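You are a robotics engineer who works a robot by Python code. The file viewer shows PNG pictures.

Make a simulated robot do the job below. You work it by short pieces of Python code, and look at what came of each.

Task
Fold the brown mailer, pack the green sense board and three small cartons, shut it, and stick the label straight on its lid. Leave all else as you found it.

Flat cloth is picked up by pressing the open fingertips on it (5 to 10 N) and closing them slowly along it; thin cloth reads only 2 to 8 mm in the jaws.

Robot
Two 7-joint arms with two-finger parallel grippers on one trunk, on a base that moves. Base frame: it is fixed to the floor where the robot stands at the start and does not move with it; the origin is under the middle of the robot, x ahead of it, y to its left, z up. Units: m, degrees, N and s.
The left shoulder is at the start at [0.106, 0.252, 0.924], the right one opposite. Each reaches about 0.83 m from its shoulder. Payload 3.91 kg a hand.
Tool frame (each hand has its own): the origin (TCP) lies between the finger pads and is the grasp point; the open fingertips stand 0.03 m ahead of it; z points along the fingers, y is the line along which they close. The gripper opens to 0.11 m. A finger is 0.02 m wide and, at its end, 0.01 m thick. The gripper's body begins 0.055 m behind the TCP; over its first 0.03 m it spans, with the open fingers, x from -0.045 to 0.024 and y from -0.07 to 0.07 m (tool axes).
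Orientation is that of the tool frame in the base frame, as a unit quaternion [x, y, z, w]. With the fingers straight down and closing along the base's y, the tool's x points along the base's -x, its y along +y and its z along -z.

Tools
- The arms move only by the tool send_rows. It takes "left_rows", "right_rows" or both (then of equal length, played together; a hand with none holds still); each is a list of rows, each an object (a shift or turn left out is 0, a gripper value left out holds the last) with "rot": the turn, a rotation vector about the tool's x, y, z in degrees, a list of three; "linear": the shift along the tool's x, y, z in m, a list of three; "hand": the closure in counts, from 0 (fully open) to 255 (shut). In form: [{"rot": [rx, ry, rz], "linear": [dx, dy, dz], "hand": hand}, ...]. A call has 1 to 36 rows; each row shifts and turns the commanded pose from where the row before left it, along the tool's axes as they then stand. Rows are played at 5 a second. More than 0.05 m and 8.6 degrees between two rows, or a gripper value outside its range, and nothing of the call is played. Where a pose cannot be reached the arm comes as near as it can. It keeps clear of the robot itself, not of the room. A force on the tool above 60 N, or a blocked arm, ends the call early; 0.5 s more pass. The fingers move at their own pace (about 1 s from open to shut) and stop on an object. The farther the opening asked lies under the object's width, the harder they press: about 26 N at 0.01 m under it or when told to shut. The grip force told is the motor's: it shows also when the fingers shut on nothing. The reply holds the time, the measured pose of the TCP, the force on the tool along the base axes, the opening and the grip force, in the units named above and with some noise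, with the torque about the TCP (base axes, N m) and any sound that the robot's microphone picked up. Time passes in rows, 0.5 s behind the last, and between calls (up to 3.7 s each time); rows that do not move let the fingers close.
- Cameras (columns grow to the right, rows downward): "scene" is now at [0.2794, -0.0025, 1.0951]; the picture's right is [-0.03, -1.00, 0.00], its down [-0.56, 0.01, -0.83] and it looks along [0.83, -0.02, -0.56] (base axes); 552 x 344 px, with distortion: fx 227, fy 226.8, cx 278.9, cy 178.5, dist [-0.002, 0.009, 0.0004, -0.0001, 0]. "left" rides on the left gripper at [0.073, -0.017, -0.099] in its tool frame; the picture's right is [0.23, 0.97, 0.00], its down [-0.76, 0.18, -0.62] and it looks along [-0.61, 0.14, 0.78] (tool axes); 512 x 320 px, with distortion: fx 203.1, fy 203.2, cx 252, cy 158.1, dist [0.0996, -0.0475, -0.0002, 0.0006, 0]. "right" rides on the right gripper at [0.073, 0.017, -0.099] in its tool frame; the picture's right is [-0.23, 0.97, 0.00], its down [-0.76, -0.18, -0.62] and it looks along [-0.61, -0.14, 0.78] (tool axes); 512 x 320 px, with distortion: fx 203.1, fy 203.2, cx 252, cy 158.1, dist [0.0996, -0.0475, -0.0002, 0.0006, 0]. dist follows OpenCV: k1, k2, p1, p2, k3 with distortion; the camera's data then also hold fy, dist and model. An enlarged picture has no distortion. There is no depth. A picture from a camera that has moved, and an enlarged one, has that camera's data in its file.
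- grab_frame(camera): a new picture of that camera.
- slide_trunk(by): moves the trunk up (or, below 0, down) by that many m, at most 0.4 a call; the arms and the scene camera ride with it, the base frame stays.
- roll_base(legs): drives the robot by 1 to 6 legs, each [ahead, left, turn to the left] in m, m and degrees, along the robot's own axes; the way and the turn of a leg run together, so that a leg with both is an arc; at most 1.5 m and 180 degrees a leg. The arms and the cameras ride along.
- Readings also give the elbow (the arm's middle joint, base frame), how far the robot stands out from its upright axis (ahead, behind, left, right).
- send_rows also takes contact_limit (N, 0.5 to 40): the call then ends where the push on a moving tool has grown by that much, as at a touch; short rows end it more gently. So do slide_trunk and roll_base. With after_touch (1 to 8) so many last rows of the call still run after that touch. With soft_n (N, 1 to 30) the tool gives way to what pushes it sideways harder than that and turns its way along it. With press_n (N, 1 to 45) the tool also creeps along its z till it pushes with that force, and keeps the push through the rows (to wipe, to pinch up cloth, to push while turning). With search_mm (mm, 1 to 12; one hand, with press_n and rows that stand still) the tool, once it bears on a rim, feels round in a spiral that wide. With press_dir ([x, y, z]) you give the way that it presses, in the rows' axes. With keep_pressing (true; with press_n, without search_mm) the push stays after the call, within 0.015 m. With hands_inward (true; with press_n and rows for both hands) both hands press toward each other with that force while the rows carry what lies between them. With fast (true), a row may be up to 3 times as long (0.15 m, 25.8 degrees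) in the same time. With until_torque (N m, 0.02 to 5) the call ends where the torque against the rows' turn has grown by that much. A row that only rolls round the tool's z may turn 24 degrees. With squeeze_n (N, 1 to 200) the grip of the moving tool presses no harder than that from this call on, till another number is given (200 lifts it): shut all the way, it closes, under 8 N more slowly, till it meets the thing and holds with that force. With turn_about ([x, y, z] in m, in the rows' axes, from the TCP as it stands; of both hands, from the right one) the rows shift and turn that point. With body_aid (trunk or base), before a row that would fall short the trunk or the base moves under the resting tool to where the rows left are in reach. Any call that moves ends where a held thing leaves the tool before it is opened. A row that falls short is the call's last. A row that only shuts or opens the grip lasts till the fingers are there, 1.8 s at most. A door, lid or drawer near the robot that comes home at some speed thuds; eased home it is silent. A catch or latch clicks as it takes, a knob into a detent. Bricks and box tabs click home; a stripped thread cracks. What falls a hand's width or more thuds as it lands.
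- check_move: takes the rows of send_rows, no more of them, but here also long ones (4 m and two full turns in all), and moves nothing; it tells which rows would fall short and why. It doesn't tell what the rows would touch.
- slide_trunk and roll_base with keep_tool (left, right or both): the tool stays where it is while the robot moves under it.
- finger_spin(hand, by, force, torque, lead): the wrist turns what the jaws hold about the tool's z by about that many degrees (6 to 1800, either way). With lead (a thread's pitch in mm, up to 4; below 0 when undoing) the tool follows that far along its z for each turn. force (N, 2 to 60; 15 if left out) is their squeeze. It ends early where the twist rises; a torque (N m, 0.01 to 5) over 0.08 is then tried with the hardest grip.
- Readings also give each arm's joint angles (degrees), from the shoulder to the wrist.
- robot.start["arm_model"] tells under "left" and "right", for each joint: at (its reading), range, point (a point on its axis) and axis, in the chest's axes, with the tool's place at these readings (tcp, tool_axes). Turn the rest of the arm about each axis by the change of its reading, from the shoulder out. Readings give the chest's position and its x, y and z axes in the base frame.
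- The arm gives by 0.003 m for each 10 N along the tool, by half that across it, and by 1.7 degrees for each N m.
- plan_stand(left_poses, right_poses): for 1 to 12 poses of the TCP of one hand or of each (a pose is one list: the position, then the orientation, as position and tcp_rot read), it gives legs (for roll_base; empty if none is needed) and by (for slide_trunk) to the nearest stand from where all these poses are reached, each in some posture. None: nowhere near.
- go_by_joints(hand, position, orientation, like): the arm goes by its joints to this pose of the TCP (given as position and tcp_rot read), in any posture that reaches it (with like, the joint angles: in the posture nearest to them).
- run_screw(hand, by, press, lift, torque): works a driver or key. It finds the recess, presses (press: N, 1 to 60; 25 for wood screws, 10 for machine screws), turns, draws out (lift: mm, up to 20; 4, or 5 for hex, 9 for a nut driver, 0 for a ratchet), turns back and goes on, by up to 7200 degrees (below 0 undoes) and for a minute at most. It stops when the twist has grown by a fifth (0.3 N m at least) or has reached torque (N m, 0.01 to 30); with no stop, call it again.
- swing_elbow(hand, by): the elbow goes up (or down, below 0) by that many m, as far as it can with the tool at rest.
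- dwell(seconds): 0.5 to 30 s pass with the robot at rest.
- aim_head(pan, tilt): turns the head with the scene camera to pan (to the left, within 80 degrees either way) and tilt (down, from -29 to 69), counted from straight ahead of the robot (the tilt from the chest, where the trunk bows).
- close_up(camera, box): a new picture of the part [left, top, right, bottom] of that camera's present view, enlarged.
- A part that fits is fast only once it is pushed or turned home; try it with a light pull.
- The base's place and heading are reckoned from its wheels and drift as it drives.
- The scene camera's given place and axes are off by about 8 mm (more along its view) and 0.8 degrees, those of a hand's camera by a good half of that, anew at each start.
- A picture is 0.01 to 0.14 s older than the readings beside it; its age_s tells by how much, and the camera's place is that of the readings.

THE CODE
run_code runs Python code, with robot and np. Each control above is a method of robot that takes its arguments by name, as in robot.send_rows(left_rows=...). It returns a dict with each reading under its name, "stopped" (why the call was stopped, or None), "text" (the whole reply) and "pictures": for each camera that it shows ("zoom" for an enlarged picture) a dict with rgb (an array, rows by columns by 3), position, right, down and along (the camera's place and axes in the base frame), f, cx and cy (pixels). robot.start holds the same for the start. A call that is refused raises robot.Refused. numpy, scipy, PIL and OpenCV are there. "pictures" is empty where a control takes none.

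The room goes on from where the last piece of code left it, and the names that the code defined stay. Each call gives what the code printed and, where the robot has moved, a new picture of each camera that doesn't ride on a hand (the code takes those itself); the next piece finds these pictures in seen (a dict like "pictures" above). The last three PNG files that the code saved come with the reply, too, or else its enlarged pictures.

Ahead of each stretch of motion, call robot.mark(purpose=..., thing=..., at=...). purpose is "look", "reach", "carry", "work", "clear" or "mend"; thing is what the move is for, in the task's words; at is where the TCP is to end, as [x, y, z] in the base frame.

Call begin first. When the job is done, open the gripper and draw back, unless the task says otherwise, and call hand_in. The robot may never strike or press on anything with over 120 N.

Request:
begin()

```text
The code runs in /workdir/runs/start0.
time_s: 0.0
left_position: [0.4813, 0.1281, 1.0592]
left_tcp_rot: [-0.001, 1.0, -0.002, -0.001]
left_force: [0.4, 0.0, -0.5]
left_torque: [0.03, 0.03, 0.0]
left_width: 0.1099
left_grip_force: 0.0
left_joint angles: [164.4, 26.2, -80.5, 85.0, -58.3, 115.2, -111.2]
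left_elbow: [0.3607, 0.374, 1.1059]
right_position: [0.3665, -0.2282, 1.0361]
right_tcp_rot: [0.0, 1.0, 0.001, 0.0]
right_force: [0.3, 0.0, 0.3]
right_torque: [-0.03, 0.0, 0.01]
right_width: 0.1097
right_grip_force: 0.0
right_joint angles: [168.6, 49.4, -76.9, 113.4, -46.1, 115.2, -102.6]
right_elbow: [0.2867, -0.4865, 1.0757]
trunk travel left (down, up): [-0.184, 0.33]
robot x, y, heading: [0.0031, -0.0013, -0.1]
stands out: [0.53, 0.324, 0.444, 0.556]
chest position: [0.0909, -0.0005, 0.9377]
chest axes: [[0.7671, 0.0, -0.6415], [0.0, 1.0, 0.0], [0.6415, 0.0, 0.7671]]
head pan, tilt: [-1.5, 34.2]
at 0 s; pictures: scene
```

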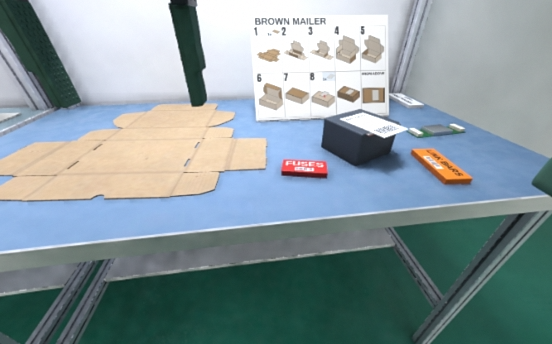

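```python
from PIL import Image
import json
print(robot.start.keys())
print(robot.start['arm_model'])
s=robot.start['pictures']['scene']
print({k:v for k,v in s.items() if k!='rgb'})
def save(p,name,scale=1):
    im=Image.fromarray(p['rgb'].astype('uint8'))
    if scale!=1: im=im.resize((int(im.width*scale),int(im.height*scale)),Image.LANCZOS)
    im.save(name)
r=robot.close_up(camera='scene',box=[245,10,395,125]); z=r['pictures']['zoom']; print(z['rgb'].shape,{k:v for k,v in z.items() if k!='rgb'}); save(z,'a.png')
r=robot.close_up(camera='scene',box=[0,80,280,220]); save(r['pictures']['zoom'],'b.png')
r=robot.close_up(camera='scene',box=[270,80,490,200]); save(r['pictures']['zoom'],'c.png')
```

```text
dict_keys(['stopped', 'text', 'time_s', 'left_position', 'left_tcp_rot', 'left_force', 'left_torque', 'left_width', 'left_grip_force', 'left_joint angles', 'left_elbow', 'right_position', 'right_tcp_rot', 'right_force', 'right_torque', 'right_width', 'right_grip_force', 'right_joint angles', 'right_elbow', 'trunk travel left (down, up)', 'robot x, y, heading', 'stands out', 'chest position', 'chest axes', 'head pan, tilt', 'pictures', 'arm_model'])
{'left': {'at': [164.45, 26.18, -80.49, 85.01, -58.32, 115.16, -111.23], 'range': [[-66.0, 170.0], [-23.0, 147.0], [-147.0, 147.0], [2.0, 144.0], [-164.0, 164.0], [-115.0, 115.0], [-172.0, 172.0]], 'point': [[0.02, 0.182, 0.0], [0.02, 0.252, 0.0], [0.044, 0.296, 0.0863], [0.0988, 0.3723, 0.3016], [0.104, 0.3049, 0.379], [0.0995, 0.1287, 0.4912], [0.1347, 0.1286, 0.449]], 'axis': [[0.0, -1.0, 0.0], [-0.9634, 0.0, 0.2681], [-0.2406, -0.4411, -0.8646], [0.9697, -0.1482, -0.1942], [0.0214, 0.8434, -0.5369], [0.7164, 0.3617, 0.5966], [-0.6403, 0.0011, 0.7681]], 'slides': [False, False, False, False, False, False, False], 'tcp': [0.2212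, 0.1285, 0.3453], 'tool_axes': [[-0.7681, 0.0004, -0.6403], [0.0011, 1.0, -0.0006], [0.6403, -0.0011, -0.7681]]}, 'right': {'at': [168.63, 49.38, -76.87, 113.41, -46.07, 115.16, -102.56], 'range': [[-66.0, 170.0], [-23.0, 147.0], [-147.0, 147.0], [2.0, 144.0], [-164.0, 164.0], [-115.0, 115.0], [-172.0, 172.0]], 'point': [[0.02, -0.182, 0.0], [0.02, -0.252, 0.0], [0.0328, -0.3278, 0.0637], [0.0604, -0.4856, 0.2355], [0.0511, -0.4121, 0.3067], [0.0256, -0.2275, 0.4013], [0.0609, -0.2275, 0.3591]], 'axis': [[0.0, -1.0, 0.0], [0.9804, 0.0, -0.1971], [0.1284, -0.759, 0.6383], [-0.9887, -0.148, 0.0229], [-0.1217, 0.8834, 0.4525], [-0.7488, 0.2175, -0.6261], [0.6415, 0.0, -0.7671]], 'slides': [False, False, False, False, False, False, False], 'tcp': [0.1475, -0.2275, 0.2555], 'tool_axes': [[-0.7671, 0.0, -0.6415], [0.0, 1.0, 0.0], [0.6415, 0.0, -0.7671]]}}
{'position': array([ 0.2794, -0.0025,  1.0951]), 'right': array([-0.0258, -0.9997,  0.    ]), 'down': array([-0.5626,  0.0145, -0.8266]), 'along': array([ 0.8264, -0.0213, -0.5627]), 'f': 227.0, 'cx': 278.9, 'cy': 178.5, 'fy': 226.8, 'dist': array([-0.002 ,  0.009 ,  0.0004, -0.0001,  0.    ]), 'model': 'radial', 'age_s': 0.022}
(347, 552, 3) {'position': array([ 0.2794, -0.0025,  1.0951]), 'right': array([-0.0258, -0.9997,  0.    ]), 'down': array([-0.5626,  0.0145, -0.8266]), 'along': array([ 0.8264, -0.0213, -0.5627]), 'f': 684.7, 'cx': 151.9, 'cy': 508.1, 'age_s': 0.022}
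at 0 s; pictures: a.png, b.png, c.png
```

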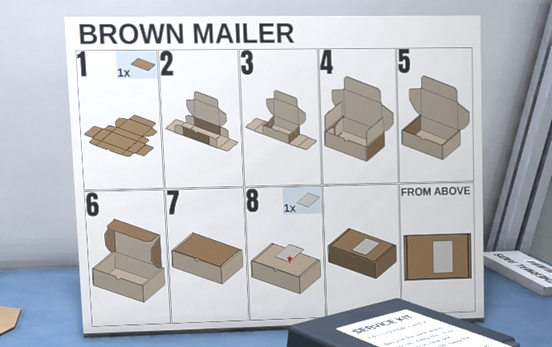

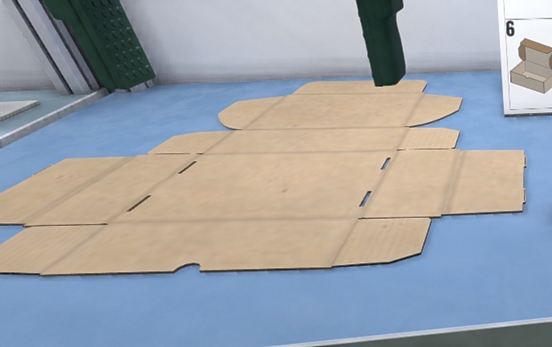

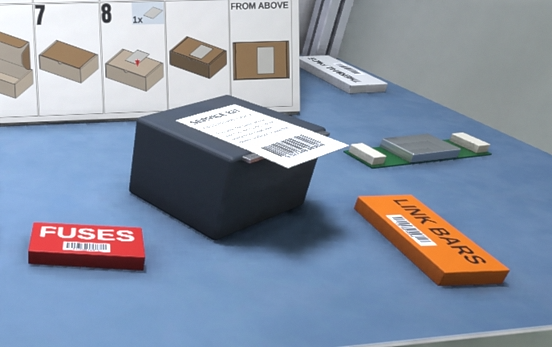

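```python
def stack(ps,name,cols=2):
    ims=[Image.fromarray(p['rgb'].astype('uint8')) for p in ps]
    w=max(i.width for i in ims);h=max(i.height for i in ims)
    rows=(len(ims)+cols-1)//cols
    o=Image.new('RGB',(w*cols,h*rows))
    for k,i in enumerate(ims): o.paste(i,((k%cols)*w,(k//cols)*h))
    o.save(name)
def zoom(cam,box): return robot.close_up(camera=cam,box=list(box))['pictures']['zoom']
ps=[zoom('scene',b) for b in ([252,26,312,70],[305,26,390,72],[252,68,340,118],[330,68,395,118])]
stack(ps,'a.png')
L=robot.grab_frame(camera='left')['pictures']['left'];R_=robot.grab_frame(camera='right')['pictures']['right']
save(L,'b.png',2);save(R_,'c.png',2)
print({k:v for k,v in L.items() if k!='rgb'});print({k:v for k,v in R_.items() if k!='rgb'})
```

```text
{'position': array([0.409 , 0.1112, 1.1583]), 'right': array([-0.2265,  0.974 , -0.0013]), 'down': array([0.7627, 0.1783, 0.6217]), 'along': array([ 0.6058,  0.1398, -0.7832]), 'f': 203.1, 'cx': 252.0, 'cy': 158.1, 'fy': 203.2, 'dist': array([ 0.0996, -0.0475, -0.0002,  0.0006,  0.    ]), 'model': 'radial', 'age_s': 0.047}
{'position': array([ 0.2944, -0.2096,  1.1374]), 'right': array([2.293e-01, 9.733e-01, 1.000e-04]), 'down': array([ 0.762 , -0.1796,  0.6222]), 'along': array([ 0.6056, -0.1426, -0.7829]), 'f': 203.1, 'cx': 252.0, 'cy': 158.1, 'fy': 203.2, 'dist': array([ 0.0996, -0.0475, -0.0002,  0.0006,  0.    ]), 'model': 'radial', 'age_s': 0.046}
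at 0 s; pictures: a.png, b.png, c.png
```

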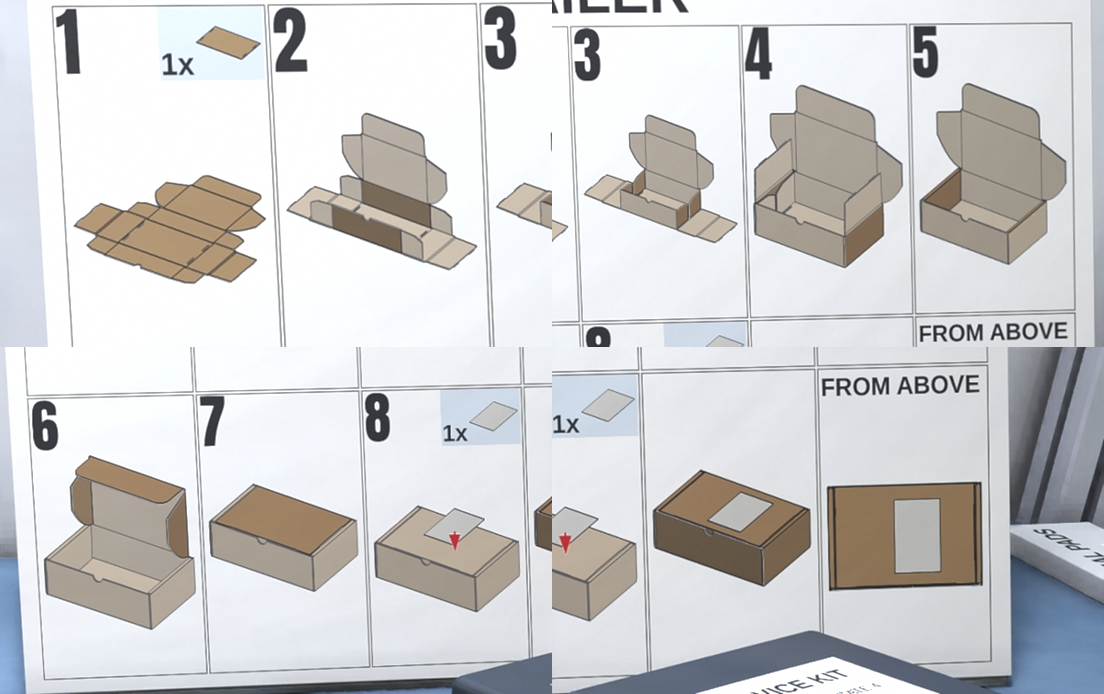

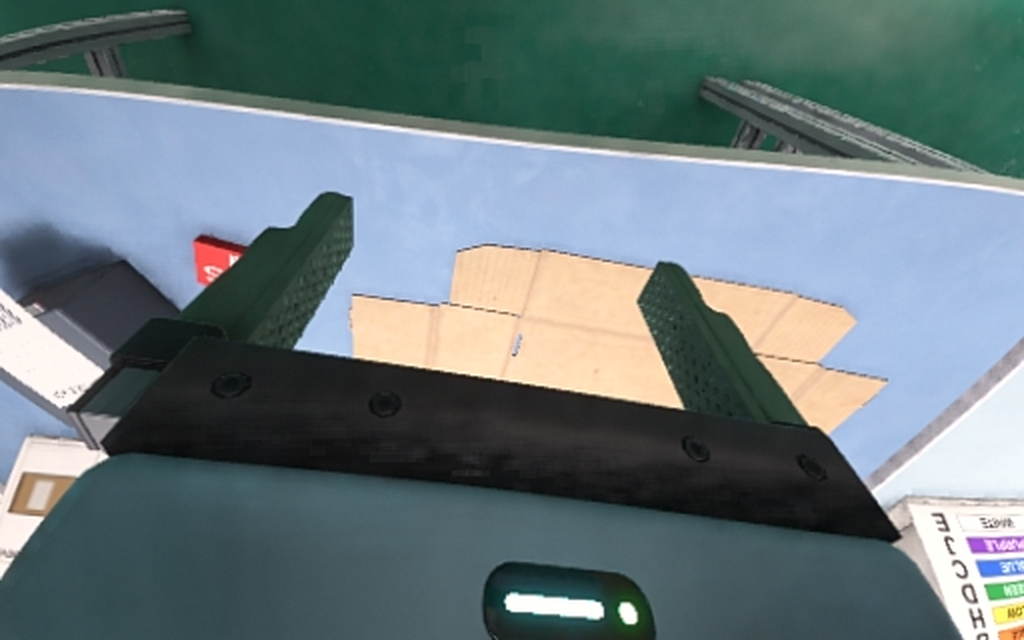

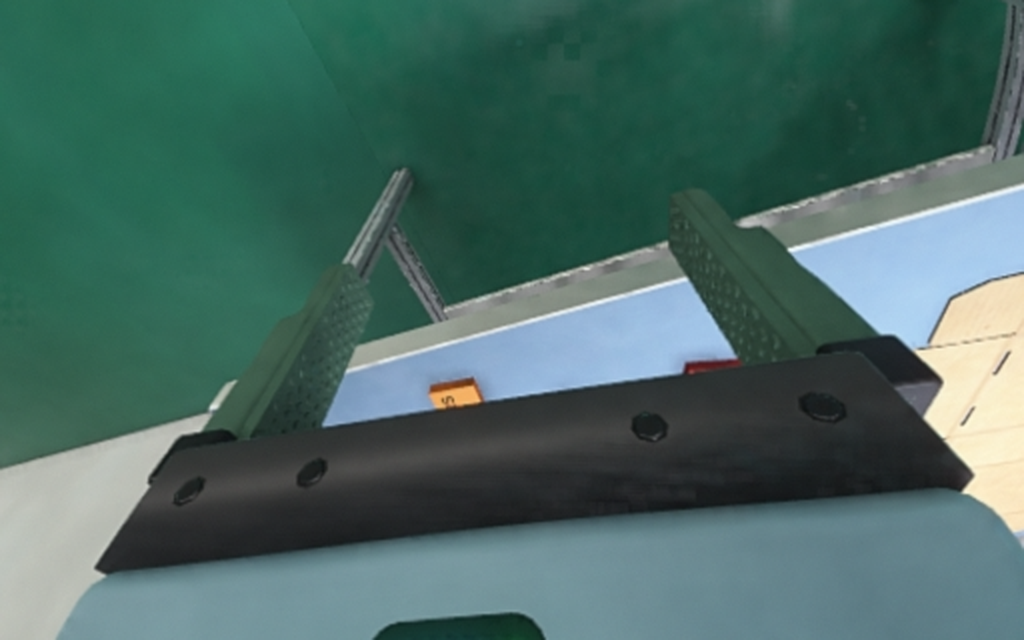

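```python
import cv2
from scipy.spatial.transform import Rotation as Rot
def ray(p,u,v):
    f=p['f'];fy=p.get('fy',f)
    if p.get('dist') is not None:
        K=np.array([[f,0,p['cx']],[0,fy,p['cy']],[0,0,1]])
        x,y=cv2.undistortPointsIter(np.array([[[u,v]]],float),K,np.array(p['dist'],float),None,None,(3,50,1e-9))[0,0]
    else: x,y=(u-p['cx'])/f,(v-p['cy'])/fy
    d=x*np.array(p['right'])+y*np.array(p['down'])+np.array(p['along'])
    return np.array(p['position'],float),d/np.linalg.norm(d)
def onz(p,u,v,z):
    o,d=ray(p,u,v); return o+d*(z-o[2])/d[2]
def proj(p,P):
    P=np.atleast_2d(np.array(P,float))-np.array(p['position'])
    c=np.stack([P@np.array(p['right']),P@np.array(p['down']),P@np.array(p['along'])],1)
    x=c[:,0]/c[:,2];y=c[:,1]/c[:,2]
    if p.get('dist') is not None:
        k1,k2,p1,p2,k3=p['dist'];r2=x*x+y*y;rad=1+k1*r2+k2*r2*r2+k3*r2**3
        x,y=x*rad+2*p1*x*y+p2*(r2+2*x*x),y*rad+p1*(r2+2*y*y)+2*p2*x*y
    return np.stack([p['f']*x+p['cx'],p.get('fy',p['f'])*y+p['cy']],1)
def tri(obs):
    A=np.zeros((3,3));b=np.zeros(3);rs=[]
    for p,u,v in obs:
        o,d=ray(p,u,v);M=np.eye(3)-np.outer(d,d);A+=M;b+=M@o;rs.append((o,M))
    X=np.linalg.solve(A,b)
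    return X,[float(np.linalg.norm(M@(X-o))) for o,M in rs]
np.set_printoptions(precision=4,suppress=True,linewidth=160)
zs=zoom('scene',[160,125,280,205]); zl=zoom('left',[165,105,285,185])
save(zs,'a.png',2);save(zl,'b.png',2)
print(zs['rgb'].shape,zl['rgb'].shape)
```

```text
(347, 552, 3) (320, 512, 3)
at 0 s; pictures: a.png, b.png
```

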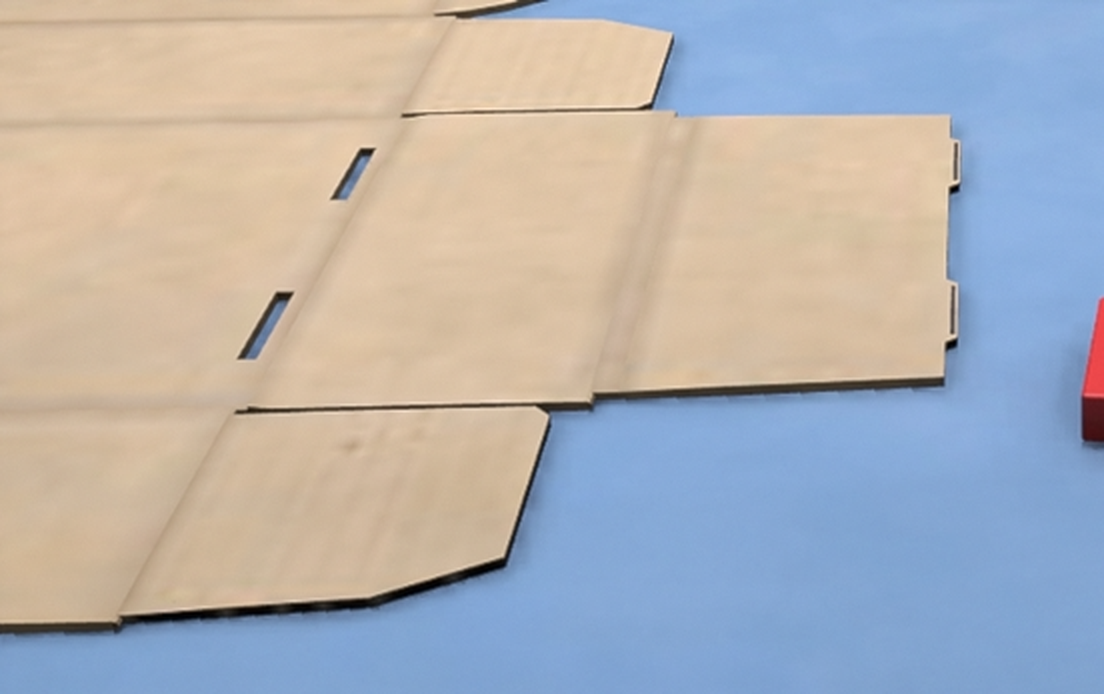

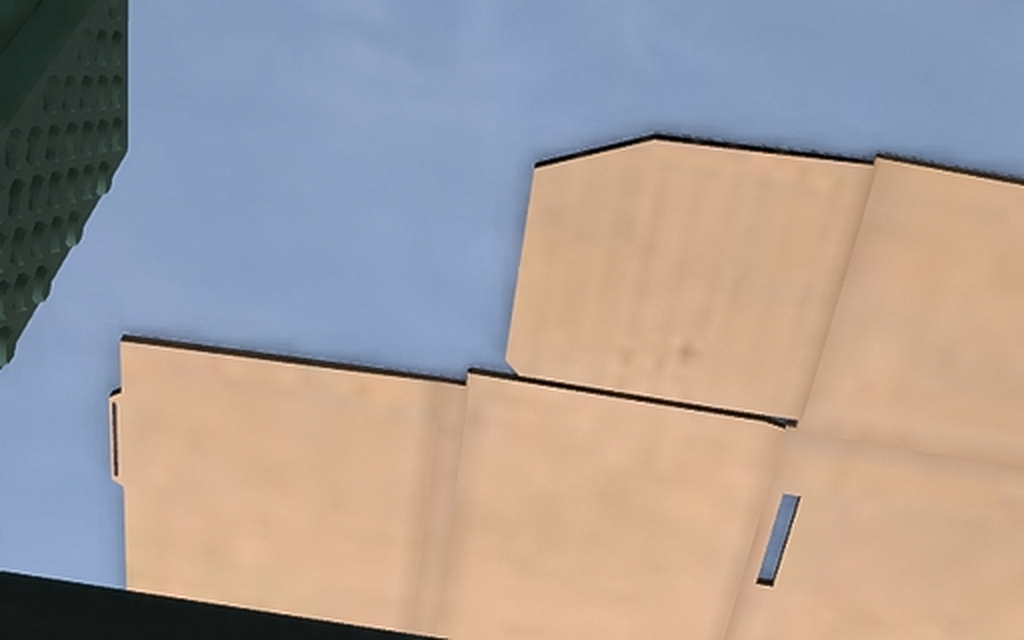

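```python
pairs=[((944,378),(121,342)),((592,401),(468,375)),((504,558),(535,168)),((372,597),(655,140)),((120,617),(876,160)),((352,445),(688,351)),((247,358),(791,495)),((284,292),(765,585))]
for a,b in pairs:
    print(tri([(zs,a[0]/2,a[1]/2),(zl,b[0]/2,b[1]/2)]))
```

```text
(array([0.6546, 0.0201, 0.8582]), [0.007249109876498891, 0.007249109876498782])
(array([0.6447, 0.098 , 0.8599]), [0.007669766994947589, 0.007669766994947701])
(array([0.5868, 0.1049, 0.8609]), [0.007213690467125563, 0.007213690467125444])
(array([0.5745, 0.1277, 0.8615]), [0.007434566306997155, 0.00743456630699703])
(array([0.5675, 0.1724, 0.8637]), [0.0074688274119234154, 0.007468827411923459])
(array([0.6243, 0.145 , 0.8631]), [0.007923719229011332, 0.007923719229011082])
(array([0.6597, 0.178 , 0.8637]), [0.007906631296887252, 0.007906631296887299])
(array([0.6911, 0.1793, 0.8629]), [0.008036535601893598, 0.008036535601893673])
at 0 s; pictures: none, as the robot has not moved
```

```python
S0=robot.grab_frame(camera='scene')['pictures']['scene']
L0=L;R0=R_
Z0={'fuse':zoom('scene',[265,140,345,190]),'bars':zoom('scene',[395,135,485,192]),'board':zoom('scene',[385,85,475,142]),'printer':zoom('scene',[312,100,422,170])}
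robot.mark(purpose='look',thing='brown mailer',at=[0.48,0.128,1.059])
r=robot.aim_head(pan=32,tilt=36)
print(r['text'])
S1=robot.grab_frame(camera='scene')['pictures']['scene']
def topview(p,z,x0,x1,y0,y1,res=0.001):
    xs=np.arange(x1,x0,-res);ys=np.arange(y1,y0,-res)
    X,Y=np.meshgrid(xs,ys,indexing='ij')
    uv=proj(p,np.stack([X.ravel(),Y.ravel(),np.full(X.size,z)],1)).astype('float32')
    im=cv2.remap(p['rgb'].astype('uint8'),uv[:,0].reshape(X.shape),uv[:,1].reshape(X.shape),cv2.INTER_CUBIC)
    im=np.ascontiguousarray(im)
    st=0.05 if res<0.0012 else 0.1
    for x in np.arange(np.ceil(x0/st)*st,x1,st):
        v=int((x1-x)/res); cv2.line(im,(0,v),(10,v),(255,0,0),1); cv2.putText(im,'%.2f'%x,(12,v+4),0,0.35,(255,0,0),1)
    for y in np.arange(np.ceil(y0/st)*st,y1,st):
        u=int((y1-y)/res); cv2.line(im,(u,0),(u,10),(255,0,0),1); cv2.putText(im,'%.2f'%y,(u-14,22),0,0.35,(255,0,0),1)
    return im
Image.fromarray(topview(S1,0.86,0.4,1.25,-0.1,0.8)).save('a.png')
Image.fromarray(topview(S0,0.86,0.4,1.25,-0.7,0.3)).save('b.png')
stack(list(Z0.values()),'c.png')
```

```text
time_s: 1.4
left_position: [0.4813, 0.128, 1.0592]
left_tcp_rot: [-0.001, 1.0, -0.002, -0.001]
left_force: [0.4, 1.5, 0.2]
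left_torque: [0.01, 0.03, 0.04]
left_width: 0.1099
left_grip_force: 0.0
left_joint angles: [164.4, 26.2, -80.5, 85.0, -58.3, 115.2, -111.2]
left_elbow: [0.3607, 0.374, 1.1059]
right_position: [0.3664, -0.2282, 1.0361]
right_tcp_rot: [0.0, 1.0, 0.001, 0.0]
right_force: [0.0, -0.8, -0.3]
right_torque: [-0.01, 0.02, -0.01]
right_width: 0.1097
right_grip_force: 0.1
right_joint angles: [168.6, 49.4, -76.9, 113.4, -46.1, 115.2, -102.6]
right_elbow: [0.2867, -0.4865, 1.0757]
trunk travel left (down, up): [-0.184, 0.33]
robot x, y, heading: [0.0031, -0.0013, -0.1]
stands out: [0.53, 0.324, 0.444, 0.556]
chest position: [0.0909, -0.0005, 0.9377]
chest axes: [[0.7672, 0.0, -0.6415], [0.0, 1.0, 0.0], [0.6415, 0.0, 0.7672]]
head pan, tilt: [32.0, 36.1]
at 1 s; pictures: scene, a.png, b.png, c.png
```

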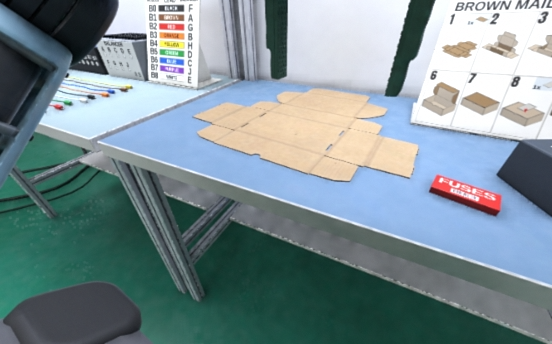

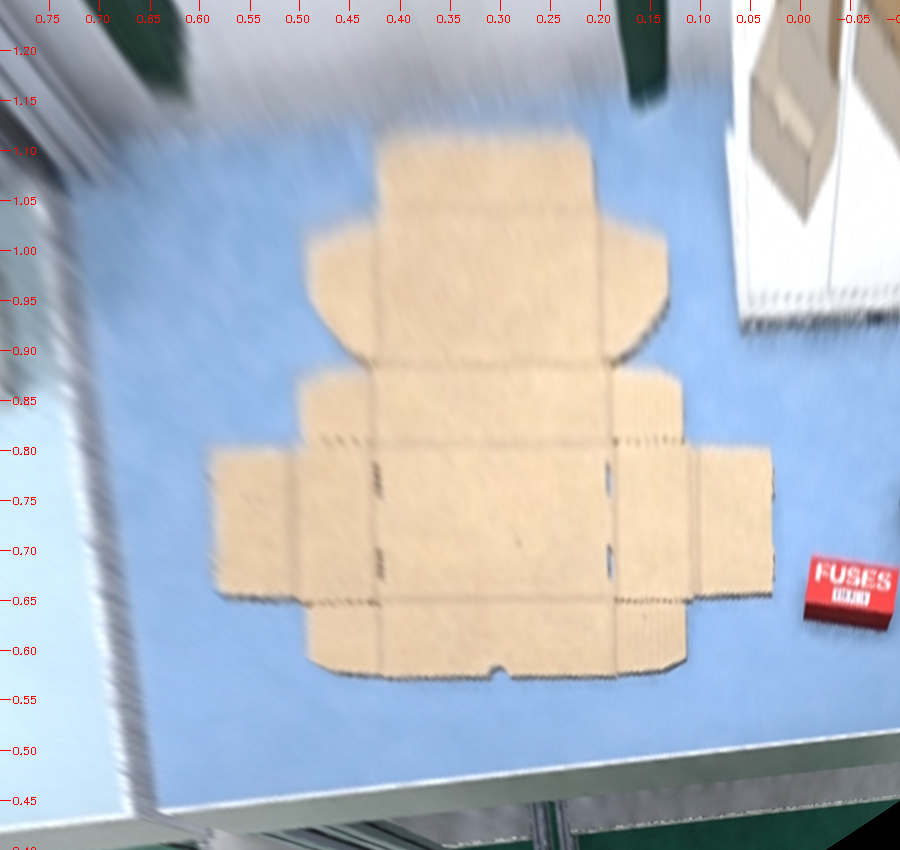

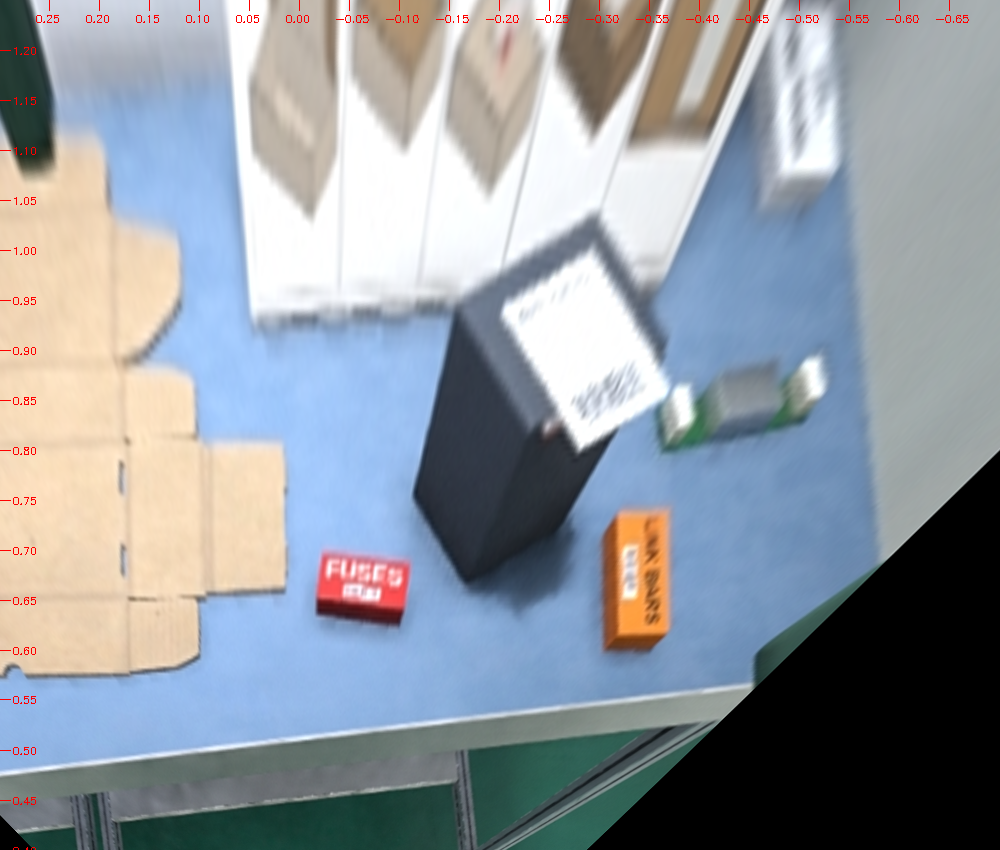

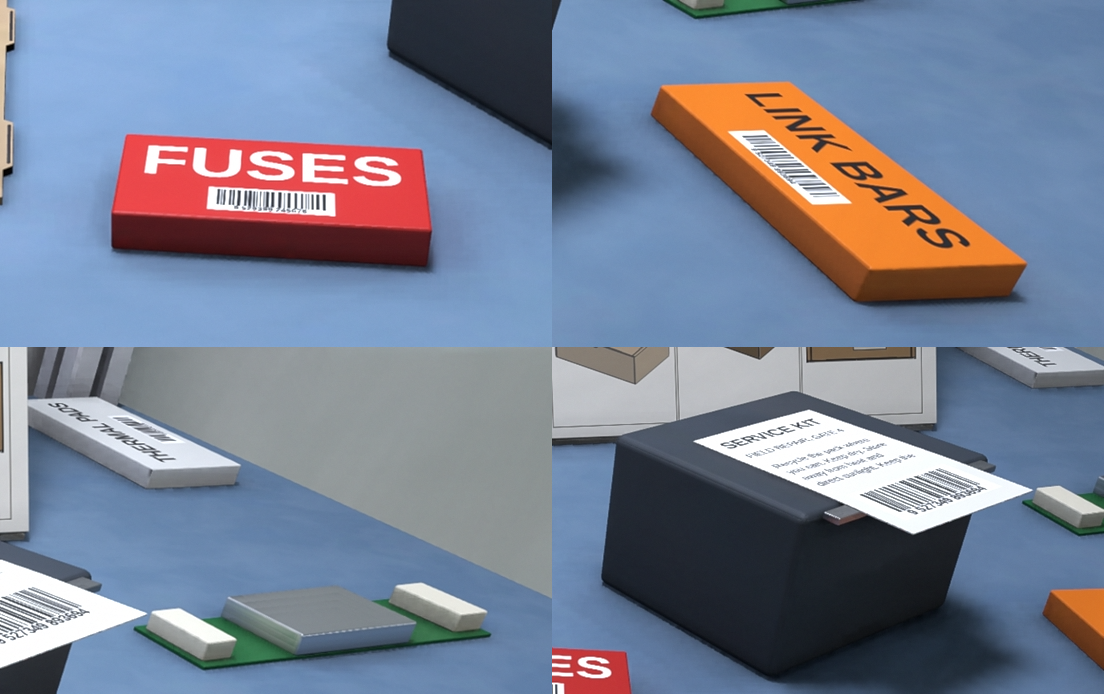

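```python
print('left leg foot',onz(S1,197,300,0),'right leg foot',onz(S0,418,340,0))
print('table corner',onz(S1,98,141,0.86),onz(S0,547,196,0.86))
a=zoom('scene',[255,0,325,90]);b=zoom('scene',[370,0,440,100]);c=zoom('scene',[185,80,325,168]);d=zoom('scene',[290,85,430,185])
stack([a,b,c,d],'a.png')
e=zoom('left',[100,85,220,185]);f=zoom('left',[290,120,410,215]);g=zoom('right',[110,120,230,220]);h=zoom('right',[310,85,430,185])
stack([e,f,g,h],'b.png')
qd=[0,1,0,0]
for x in (0.6,0.73,0.85,0.9):
    print(x,robot.plan_stand(left_poses=[[x,0.40,0.89]+qd,[0.58,0.40,0.89]+qd],right_poses=[[x,0.2,0.89]+qd,[0.58,0.2,0.89]+qd])['text'])
```

```text
left leg foot [0.5061 0.6571 0.    ] right leg foot [ 0.6729 -0.5944  0.    ]
table corner [0.4398 0.6385 0.86  ] [ 0.5629 -0.4481  0.86  ]
0.6 legs: [[0.075, 0.225, 0.0]]
by: 0.0
0.73 legs: [[0.225, 0.225, 0.0]]
by: 0.0
0.85 legs: [[0.3, 0.3, 0.0]]
by: 0.2
0.9 legs: [[0.375, 0.3, 0.0]]
by: 0.3
at 1 s; pictures: scene, a.png, b.png
```

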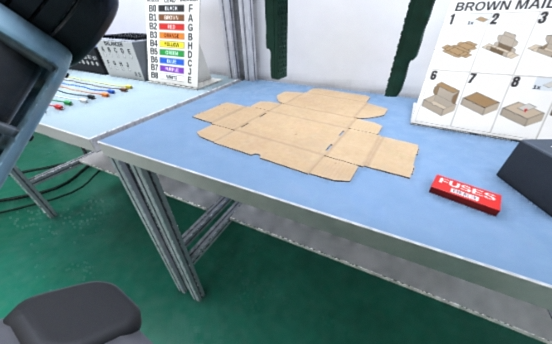

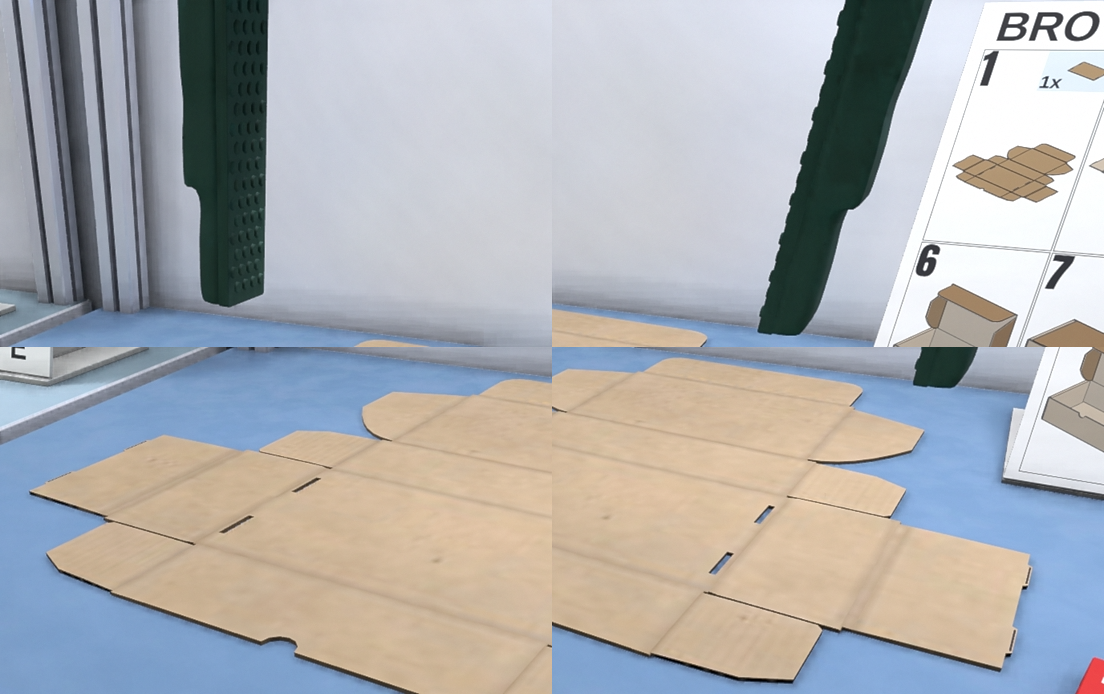

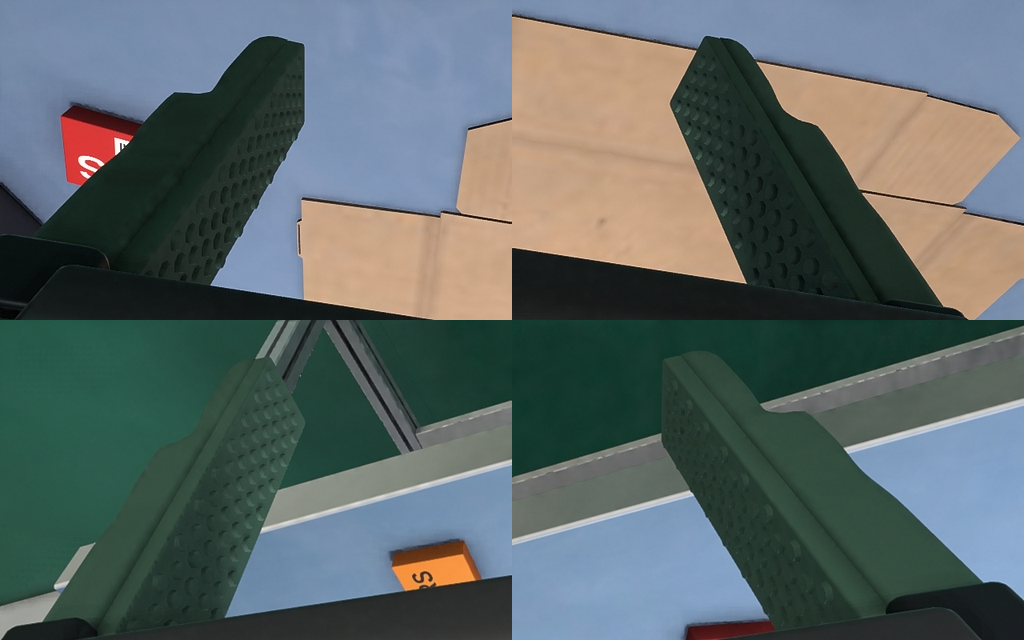

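```python
for zz in (0.15,0.25): print(zz,onz(S0,390,246,zz),onz(S0,250,261,zz),onz(S0,440,305,zz))
robot.mark(purpose='reach',thing='brown mailer',at=[0.48,0.128,1.28])
r=robot.slide_trunk(by=0.22); print(r['text'])
r=robot.aim_head(pan=10,tilt=55); print(r['text'])
S2=robot.grab_frame(camera='scene')['pictures']['scene']
print({k:v for k,v in S2.items() if k!='rgb'})
save(S2,'a.png',2)
```

```text
0.15 [ 1.0351 -0.5941  0.15  ] [0.9638 0.1192 0.15  ] [ 0.7383 -0.6683  0.15  ]
0.25 [ 0.9552 -0.5315  0.25  ] [0.8914 0.1064 0.25  ] [ 0.6898 -0.5979  0.25  ]
time_s: 4.6
left_position: [0.4812, 0.1291, 1.2782]
left_tcp_rot: [-0.001, 1.0, -0.002, -0.002]
left_force: [0.3, 0.2, 0.1]
left_torque: [0.01, -0.01, 0.0]
left_width: 0.1099
left_grip_force: 0.1
left_joint angles: [151.6, 22.3, -84.9, 74.1, -61.3, 115.1, -120.1]
left_elbow: [0.3244, 0.3496, 1.3256]
right_position: [0.3682, -0.2265, 1.2575]
right_tcp_rot: [0.0, 1.0, -0.002, 0.002]
right_force: [-0.1, -0.2, -0.5]
right_torque: [0.01, -0.01, 0.04]
right_width: 0.1097
right_grip_force: 0.1
right_joint angles: [155.3, 46.7, -81.5, 106.2, -51.2, 115.1, -109.5]
right_elbow: [0.257, -0.4742, 1.3009]
trunk travel left (down, up): [-0.404, 0.11]
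robot x, y, heading: [0.0031, -0.0013, -0.1]
stands out: [0.534, 0.29, 0.422, 0.544]
chest position: [0.046, -0.0012, 1.1478]
chest axes: [[0.8947, 0.0, -0.4466], [0.0, 1.0, 0.0], [0.4466, 0.0, 0.8947]]
head pan, tilt: [32.0, 36.1]
time_s: 5.8
left_position: [0.4814, 0.128, 1.2782]
left_tcp_rot: [-0.001, 1.0, -0.002, -0.001]
left_force: [0.3, 0.5, -0.5]
left_torque: [-0.02, -0.01, 0.02]
left_width: 0.1099
left_grip_force: 0.0
left_joint angles: [151.6, 22.3, -84.8, 74.1, -61.3, 115.1, -120.1]
left_elbow: [0.3235, 0.3511, 1.3281]
right_position: [0.3677, -0.2268, 1.258]
right_tcp_rot: [0.001, 1.0, -0.002, 0.002]
right_force: [0.2, 0.1, 0.4]
right_torque: [-0.03, -0.03, -0.03]
right_width: 0.1097
right_grip_force: 0.0
right_joint angles: [155.4, 46.8, -81.5, 106.2, -51.1, 115.2, -109.5]
right_elbow: [0.2551, -0.4739, 1.2976]
trunk travel left (down, up): [-0.404, 0.11]
robot x, y, heading: [0.0031, -0.0013, -0.1]
stands out: [0.533, 0.29, 0.422, 0.544]
chest position: [0.0458, -0.0012, 1.1479]
chest axes: [[0.8948, 0.0, -0.4464], [0.0, 1.0, 0.0], [0.4464, 0.0, 0.8948]]
head pan, tilt: [10.1, 54.9]
{'position': array([0.1898, 0.0137, 1.294 ]), 'right': array([ 0.1751, -0.9846,  0.    ]), 'down': array([-0.8055, -0.1432, -0.575 ]), 'along': array([ 0.5661,  0.1007, -0.8182]), 'f': 227.0, 'cx': 278.9, 'cy': 178.5, 'fy': 226.8, 'dist': array([-0.002 ,  0.009 ,  0.0004, -0.0001,  0.    ]), 'model': 'radial', 'age_s': 0.035}
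at 6 s; pictures: scene, a.png
```

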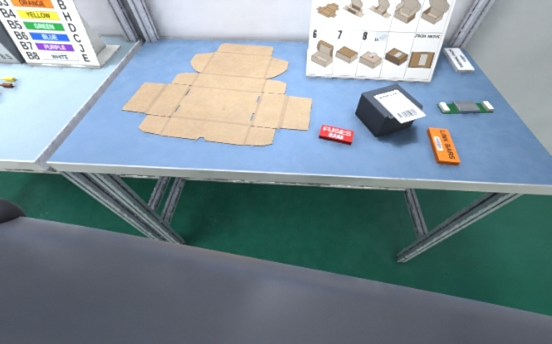

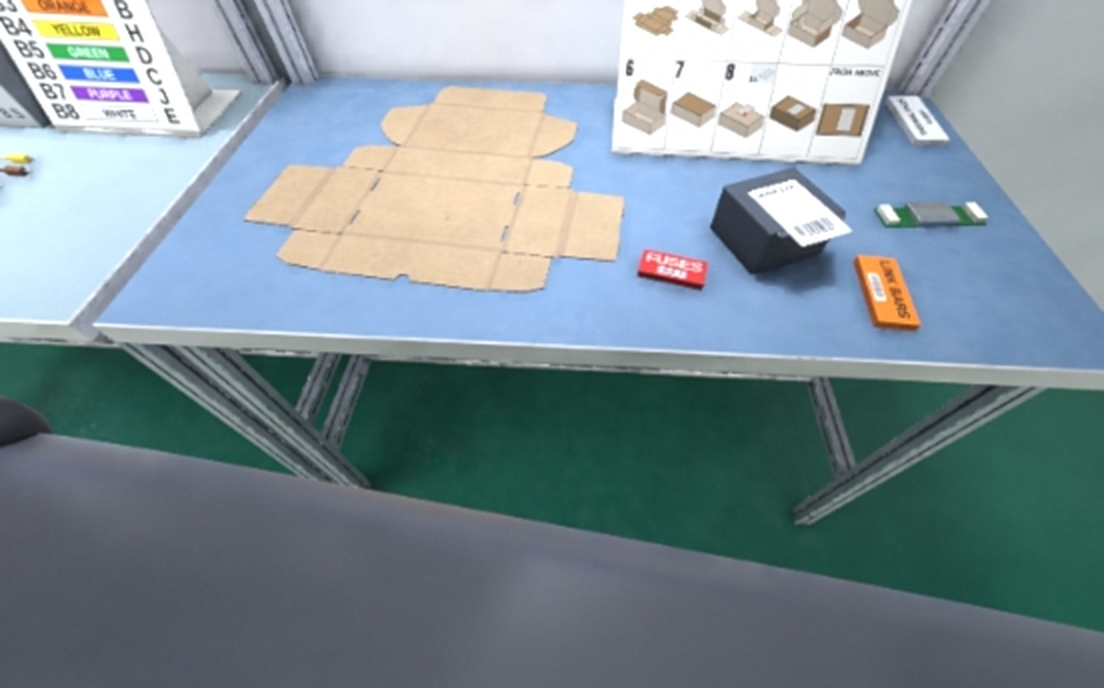

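```python
from scipy.optimize import least_squares
AM=robot.start['arm_model']
ST={}
def upd(r):
    for k,v in r.items():
        if k not in('pictures','text'): ST[k]=v
    return r
upd(r)
def chest():
    return np.array(ST['chest position']),np.array(ST['chest axes']).T
def fk(side,q,full=False):
    m=AM[side];Rm=np.eye(3);t=np.zeros(3);pts=[]
    for i in range(7):
        p=np.array(m['point'][i]);a=np.array(m['axis'][i]);a=a/np.linalg.norm(a)
        pts.append(Rm@p+t)
        Ri=Rot.from_rotvec(a*np.radians(q[i]-m['at'][i])).as_matrix()
        t=t+Rm@(p-Ri@p);Rm=Rm@Ri
    P=Rm@np.array(m['tcp'])+t;Rt=Rm@np.array(m['tool_axes']).T
    return (P,Rt,pts) if full else (P,Rt)
cp,cR=chest()
for s in('left','right'):
    P,Rt=fk(s,ST[s+'_joint angles']);print(cp+cR@P,ST[s+'_position'],(cR@Rt).round(3))
# sharp tiles of the present view
def tiles(cam,box,n=4):
    W,H=(552,344) if cam=='scene' else (512,320)
    w,h=W/n,H/n;out=[]
    nx=max(1,int(np.ceil((box[2]-box[0])/(w*0.92))));ny=max(1,int(np.ceil((box[3]-box[1])/(h*0.92))))
    for i in range(nx):
        for j in range(ny):
            cx=box[0]+(i+.5)*(box[2]-box[0])/nx;cy=box[1]+(j+.5)*(box[3]-box[1])/ny
            l=min(max(cx-w/2,0),W-w);t=min(max(cy-h/2,0),H-h)
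            out.append(zoom(cam,[l,t,l+w,t+h]))
    return out
def topm(ps,z,x0,x1,y0,y1,res=0.001,ticks=True):
    xs=np.arange(x1,x0,-res);ys=np.arange(y1,y0,-res)
    X,Y=np.meshgrid(xs,ys,indexing='ij');P=np.stack([X.ravel(),Y.ravel(),np.full(X.size,z)],1)
    out=np.zeros(X.shape+(3,),'uint8');best=np.zeros(X.shape)
    for p in ps:
        uv=proj(p,P).astype('float32');u=uv[:,0].reshape(X.shape);v=uv[:,1].reshape(X.shape)
        h,w=p['rgb'].shape[:2];sc=np.minimum(np.minimum(u,w-1-u),np.minimum(v,h-1-v))
        sc[((P-p['position'])@p['along']).reshape(X.shape)<0.01]=-1
        im=cv2.remap(p['rgb'].astype('uint8'),u,v,cv2.INTER_CUBIC);m=sc>best;out[m]=im[m];best[m]=sc[m]
    if ticks:
        st=0.05 if res>0.0004 else 0.02
        for x in np.arange(np.ceil(x0/st)*st,x1,st):
            v=int(round((x1-x)/res)); cv2.line(out,(0,v),(10,v),(255,0,0),1); cv2.putText(out,'%.2f'%x,(12,v+4),0,0.35,(255,0,0),1)
        for y in np.arange(np.ceil(y0/st)*st,y1,st):
            u=int(round((y1-y)/res)); cv2.line(out,(u,0),(u,10),(255,0,0),1); cv2.putText(out,'%.2f'%y,(u-14,22),0,0.35,(255,0,0),1)
    return out
T2=tiles('scene',[110,30,510,175],5)
print(len(T2))
Image.fromarray(topm(T2,0.86,0.52,1.16,-0.02,0.64,0.0006)).save('a.png')
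Image.fromarray(topm(T2,0.86,0.52,1.25,-0.65,0.08,0.0007)).save('b.png')
```

```text
[0.4825 0.1271 1.2785] [0.4814, 0.128, 1.2782] [[-1.     0.    -0.002]
 [ 0.     1.    -0.003]
 [ 0.002 -0.003 -1.   ]]
[ 0.3674 -0.2289  1.2568] [0.3677, -0.2268, 1.258] [[-1.     0.     0.003]
 [ 0.     1.    -0.002]
 [-0.003 -0.002 -1.   ]]
12
at 6 s; pictures: a.png, b.png
```

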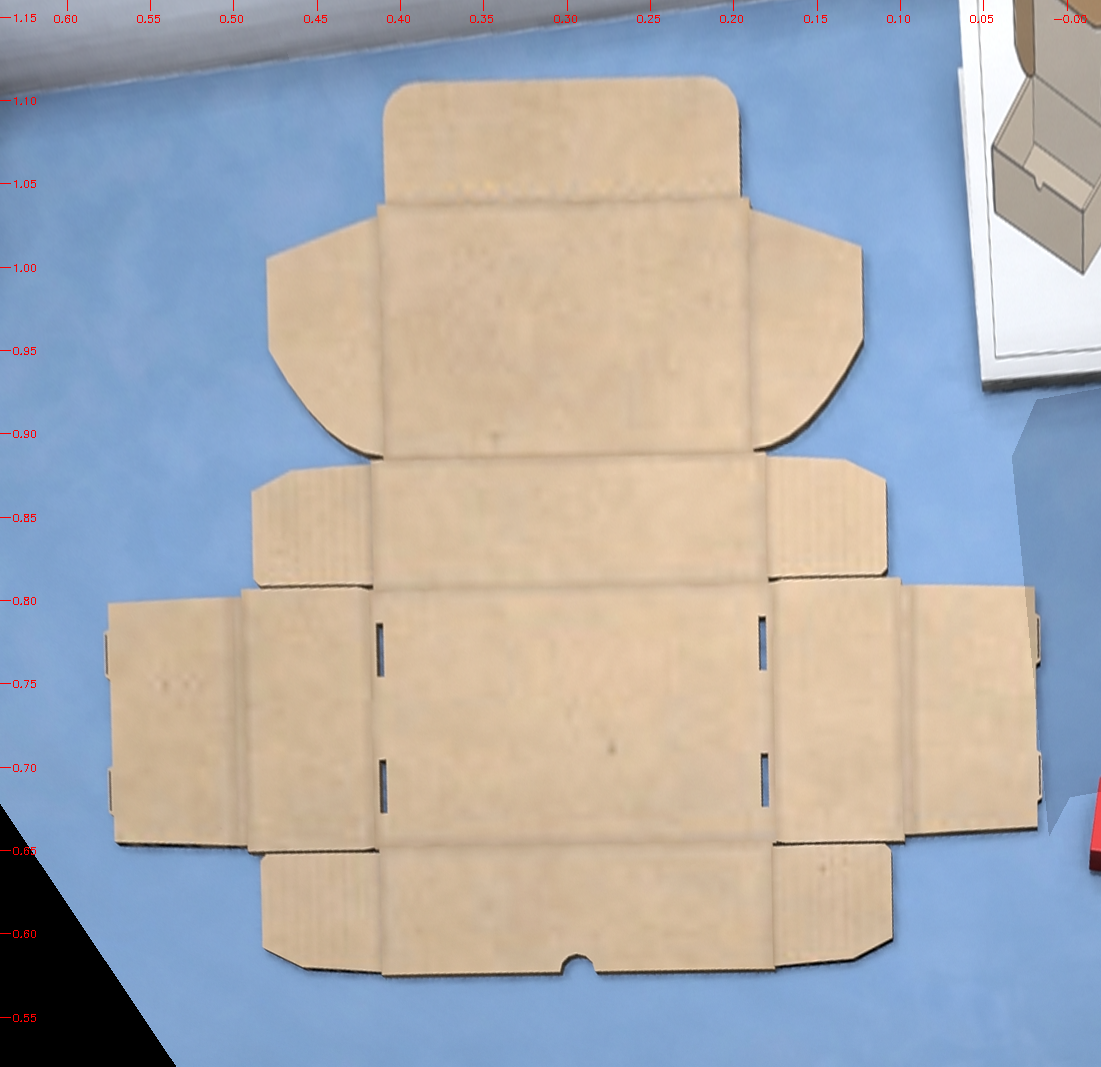

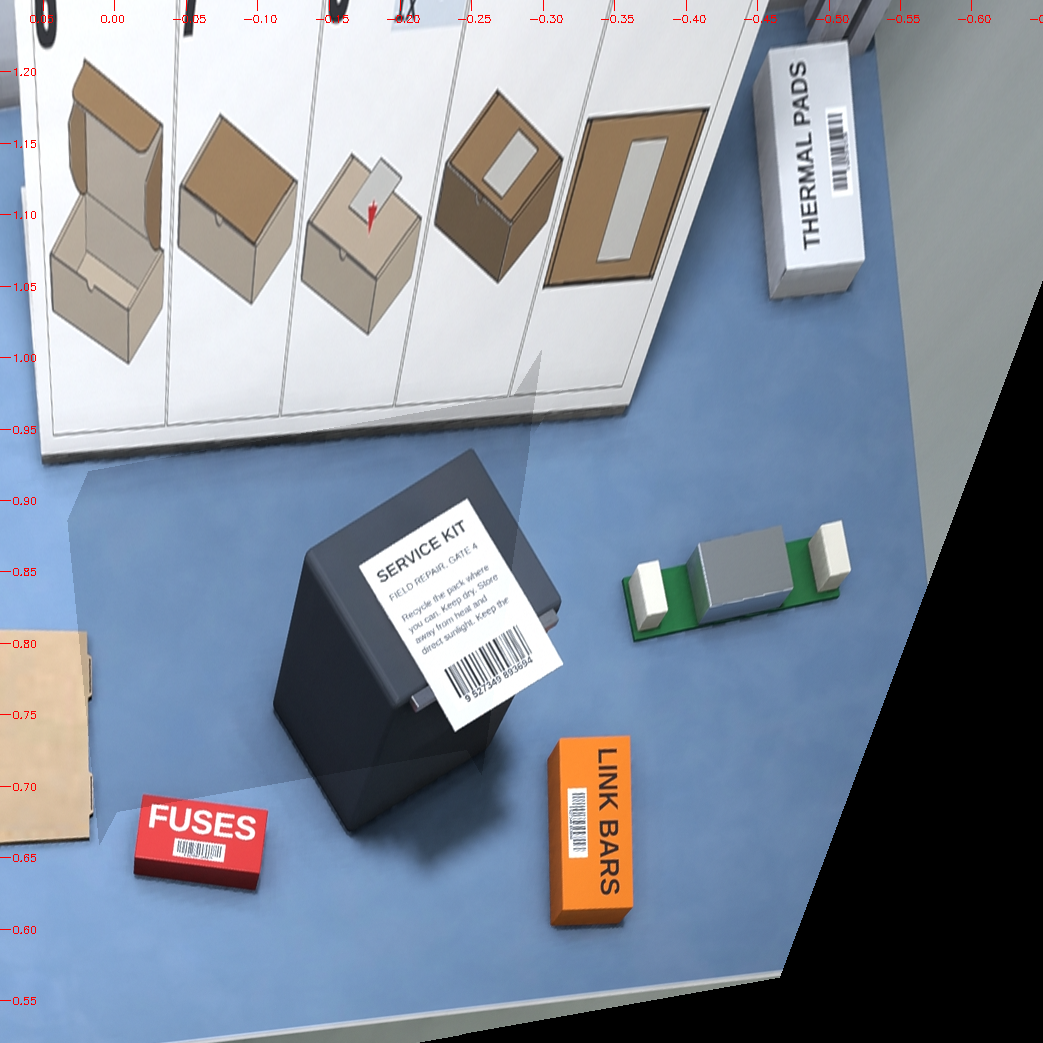

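```python
def Rx(a): return Rot.from_euler('x',a,degrees=True).as_matrix()
def Ry(a): return Rot.from_euler('y',a,degrees=True).as_matrix()
def Rz(a): return Rot.from_euler('z',a,degrees=True).as_matrix()
DN=np.diag([-1.,1,-1])   # fingers down, camera on my side
def A(*a): return np.array(a,float)
def meas(s): return np.array(ST[s+'_position']),Rot.from_quat(ST[s+'_tcp_rot']).as_matrix()
CMD={s:meas(s) for s in('left','right')}
HAND={'left':0,'right':0}
def slerp(R0,R1,t): return R0@Rot.from_rotvec(t*Rot.from_matrix(R0.T@R1).as_rotvec()).as_matrix()
def ang(R0,R1): return np.degrees(np.linalg.norm(Rot.from_matrix(R0.T@R1).as_rotvec()))
def seg(a,b,dl=0.04,da=8.0,n=None):
    if n is None: n=max(1,int(np.ceil(max(np.linalg.norm(b[0]-a[0])/dl,ang(a[1],b[1])/da))))
    return [(a[0]+(b[0]-a[0])*k/n,slerp(a[1],b[1],k/n)) for k in range(1,n+1)]
def via(a,wps,dl=0.04,da=8.0):
    out=[]
    for w in wps: out+=seg(a,w,dl,da);a=w
    return out
def torows(a,poses,hands=None):
    rows=[]
    for k,b in enumerate(poses):
        row={'linear':[float(v) for v in a[1].T@(b[0]-a[0])],'rot':[float(v) for v in np.degrees(Rot.from_matrix(a[1].T@b[1]).as_rotvec())]}
        if hands is not None:
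            h=hands[k] if hasattr(hands,'__len__') else hands
            if h is not None: row['hand']=int(round(h))
        rows.append(row);a=b
    return rows
def chk(s,wps,start=None):
    return robot.check_move(**{s+'_rows':torows(start or CMD[s],wps)})
def ik(s,p,Rm,q0=None,off=A(0,0,0),w=0.0005):
    cp,cR=chest();m=AM[s];lo,hi=np.array(m['range']).T
    q0=np.clip(np.array(ST[s+'_joint angles'] if q0 is None else q0,float),lo+.5,hi-.5)
    pt=cR.T@(p-off-cp);Rt=cR.T@Rm
    def f(q):
        P,Rr=fk(s,q);return np.r_[(P-pt)*10,Rot.from_matrix(Rt.T@Rr).as_rotvec()*2,(q-q0)*w*0.1]
    o=least_squares(f,q0,bounds=(lo,hi),max_nfev=200)
    P,Rr,pts=fk(s,o.x,True)
    return o.x,np.linalg.norm(P-pt),ang(Rt,Rr),cp+cR@pts[3]+off
ZT=0.86
BC=A(0.7316,0.2958,ZT);BR=Rz(1.1)
def B(x,y,z): return BC+BR@A(x,y,z)
off=A(0.28,0.29,0)
tests={'L dust vertical':('left',B(0.24,0.123,0.03),DN),
'L dust pitch15':('left',B(0.235,0.123,0.03),Ry(-15)@DN),
'L dust roll65':('left',B(0.22,0.18,0.12),Rx(-65)@Ry(-20)@DN),
'R hold lean35':('right',B(-0.06,0.025,0.028),Ry(-35)@DN),
'R hold vert':('right',B(-0.0,0.0,0.028),DN),
'R front':('right',B(-0.1,-0.08,0.03),Rz(-90)@DN),
'L front':('left',B(-0.1,0.08,0.03),Rz(90)@DN),
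'R side':('right',B(0,-0.225,0.03),DN),'L side':('left',B(0,0.225,0.03),DN)}
for k,(s,p,Rm) in tests.items():
    q,e,ea,el=ik(s,p,Rm,off=off);print(k,q.round(0),round(e,4),round(ea,1),el.round(2))
    print('   ',chk(s,[(p-off,Rm)])['text'][:400])
```

```text
L dust vertical [ 113.    0. -102.   23.  -80.   82. -157.] 0.0 0.0 [0.68 0.51 1.12]
    every row is in reach
L dust pitch15 [ 117.   16. -104.   59.  -93.   67. -135.] 0.0 0.0 [0.67 0.6  1.13]
    every row is in reach
L dust roll65 [  94.   42.  -65.   71.  -53.   50. -163.] 0.0 0.0 [0.59 0.75 1.05]
    every row is in reach
R hold lean35 [ 116.    4. -107.  121. -130.   94.  -59.] 0.0 0.0 [0.68 0.04 1.12]
    every row is in reach
R hold vert [ 118.   12. -102.   97.  -90.   78.  -95.] 0.0 0.0 [ 0.68 -0.    1.14]
    every row is in reach
R front [112.  28. -97. 126. -99.  85.   9.] 0.0 0.0 [ 0.65 -0.09  1.11]
    every row is in reach
L front [110.  30. -95. 128. -99.  87.   8.] 0.0 0.0 [0.64 0.68 1.1 ]
    every row is in reach
R side [ 119.   48. -104.  114.  -93.   79. -114.] 0.0 0.0 [ 0.59 -0.19  1.14]
    every row is in reach
L side [ 119.   51. -104.  116.  -94.   79. -115.] 0.0 0.0 [0.58 0.78 1.14]
    every row is in reach
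at 6 s; pictures: scene
```

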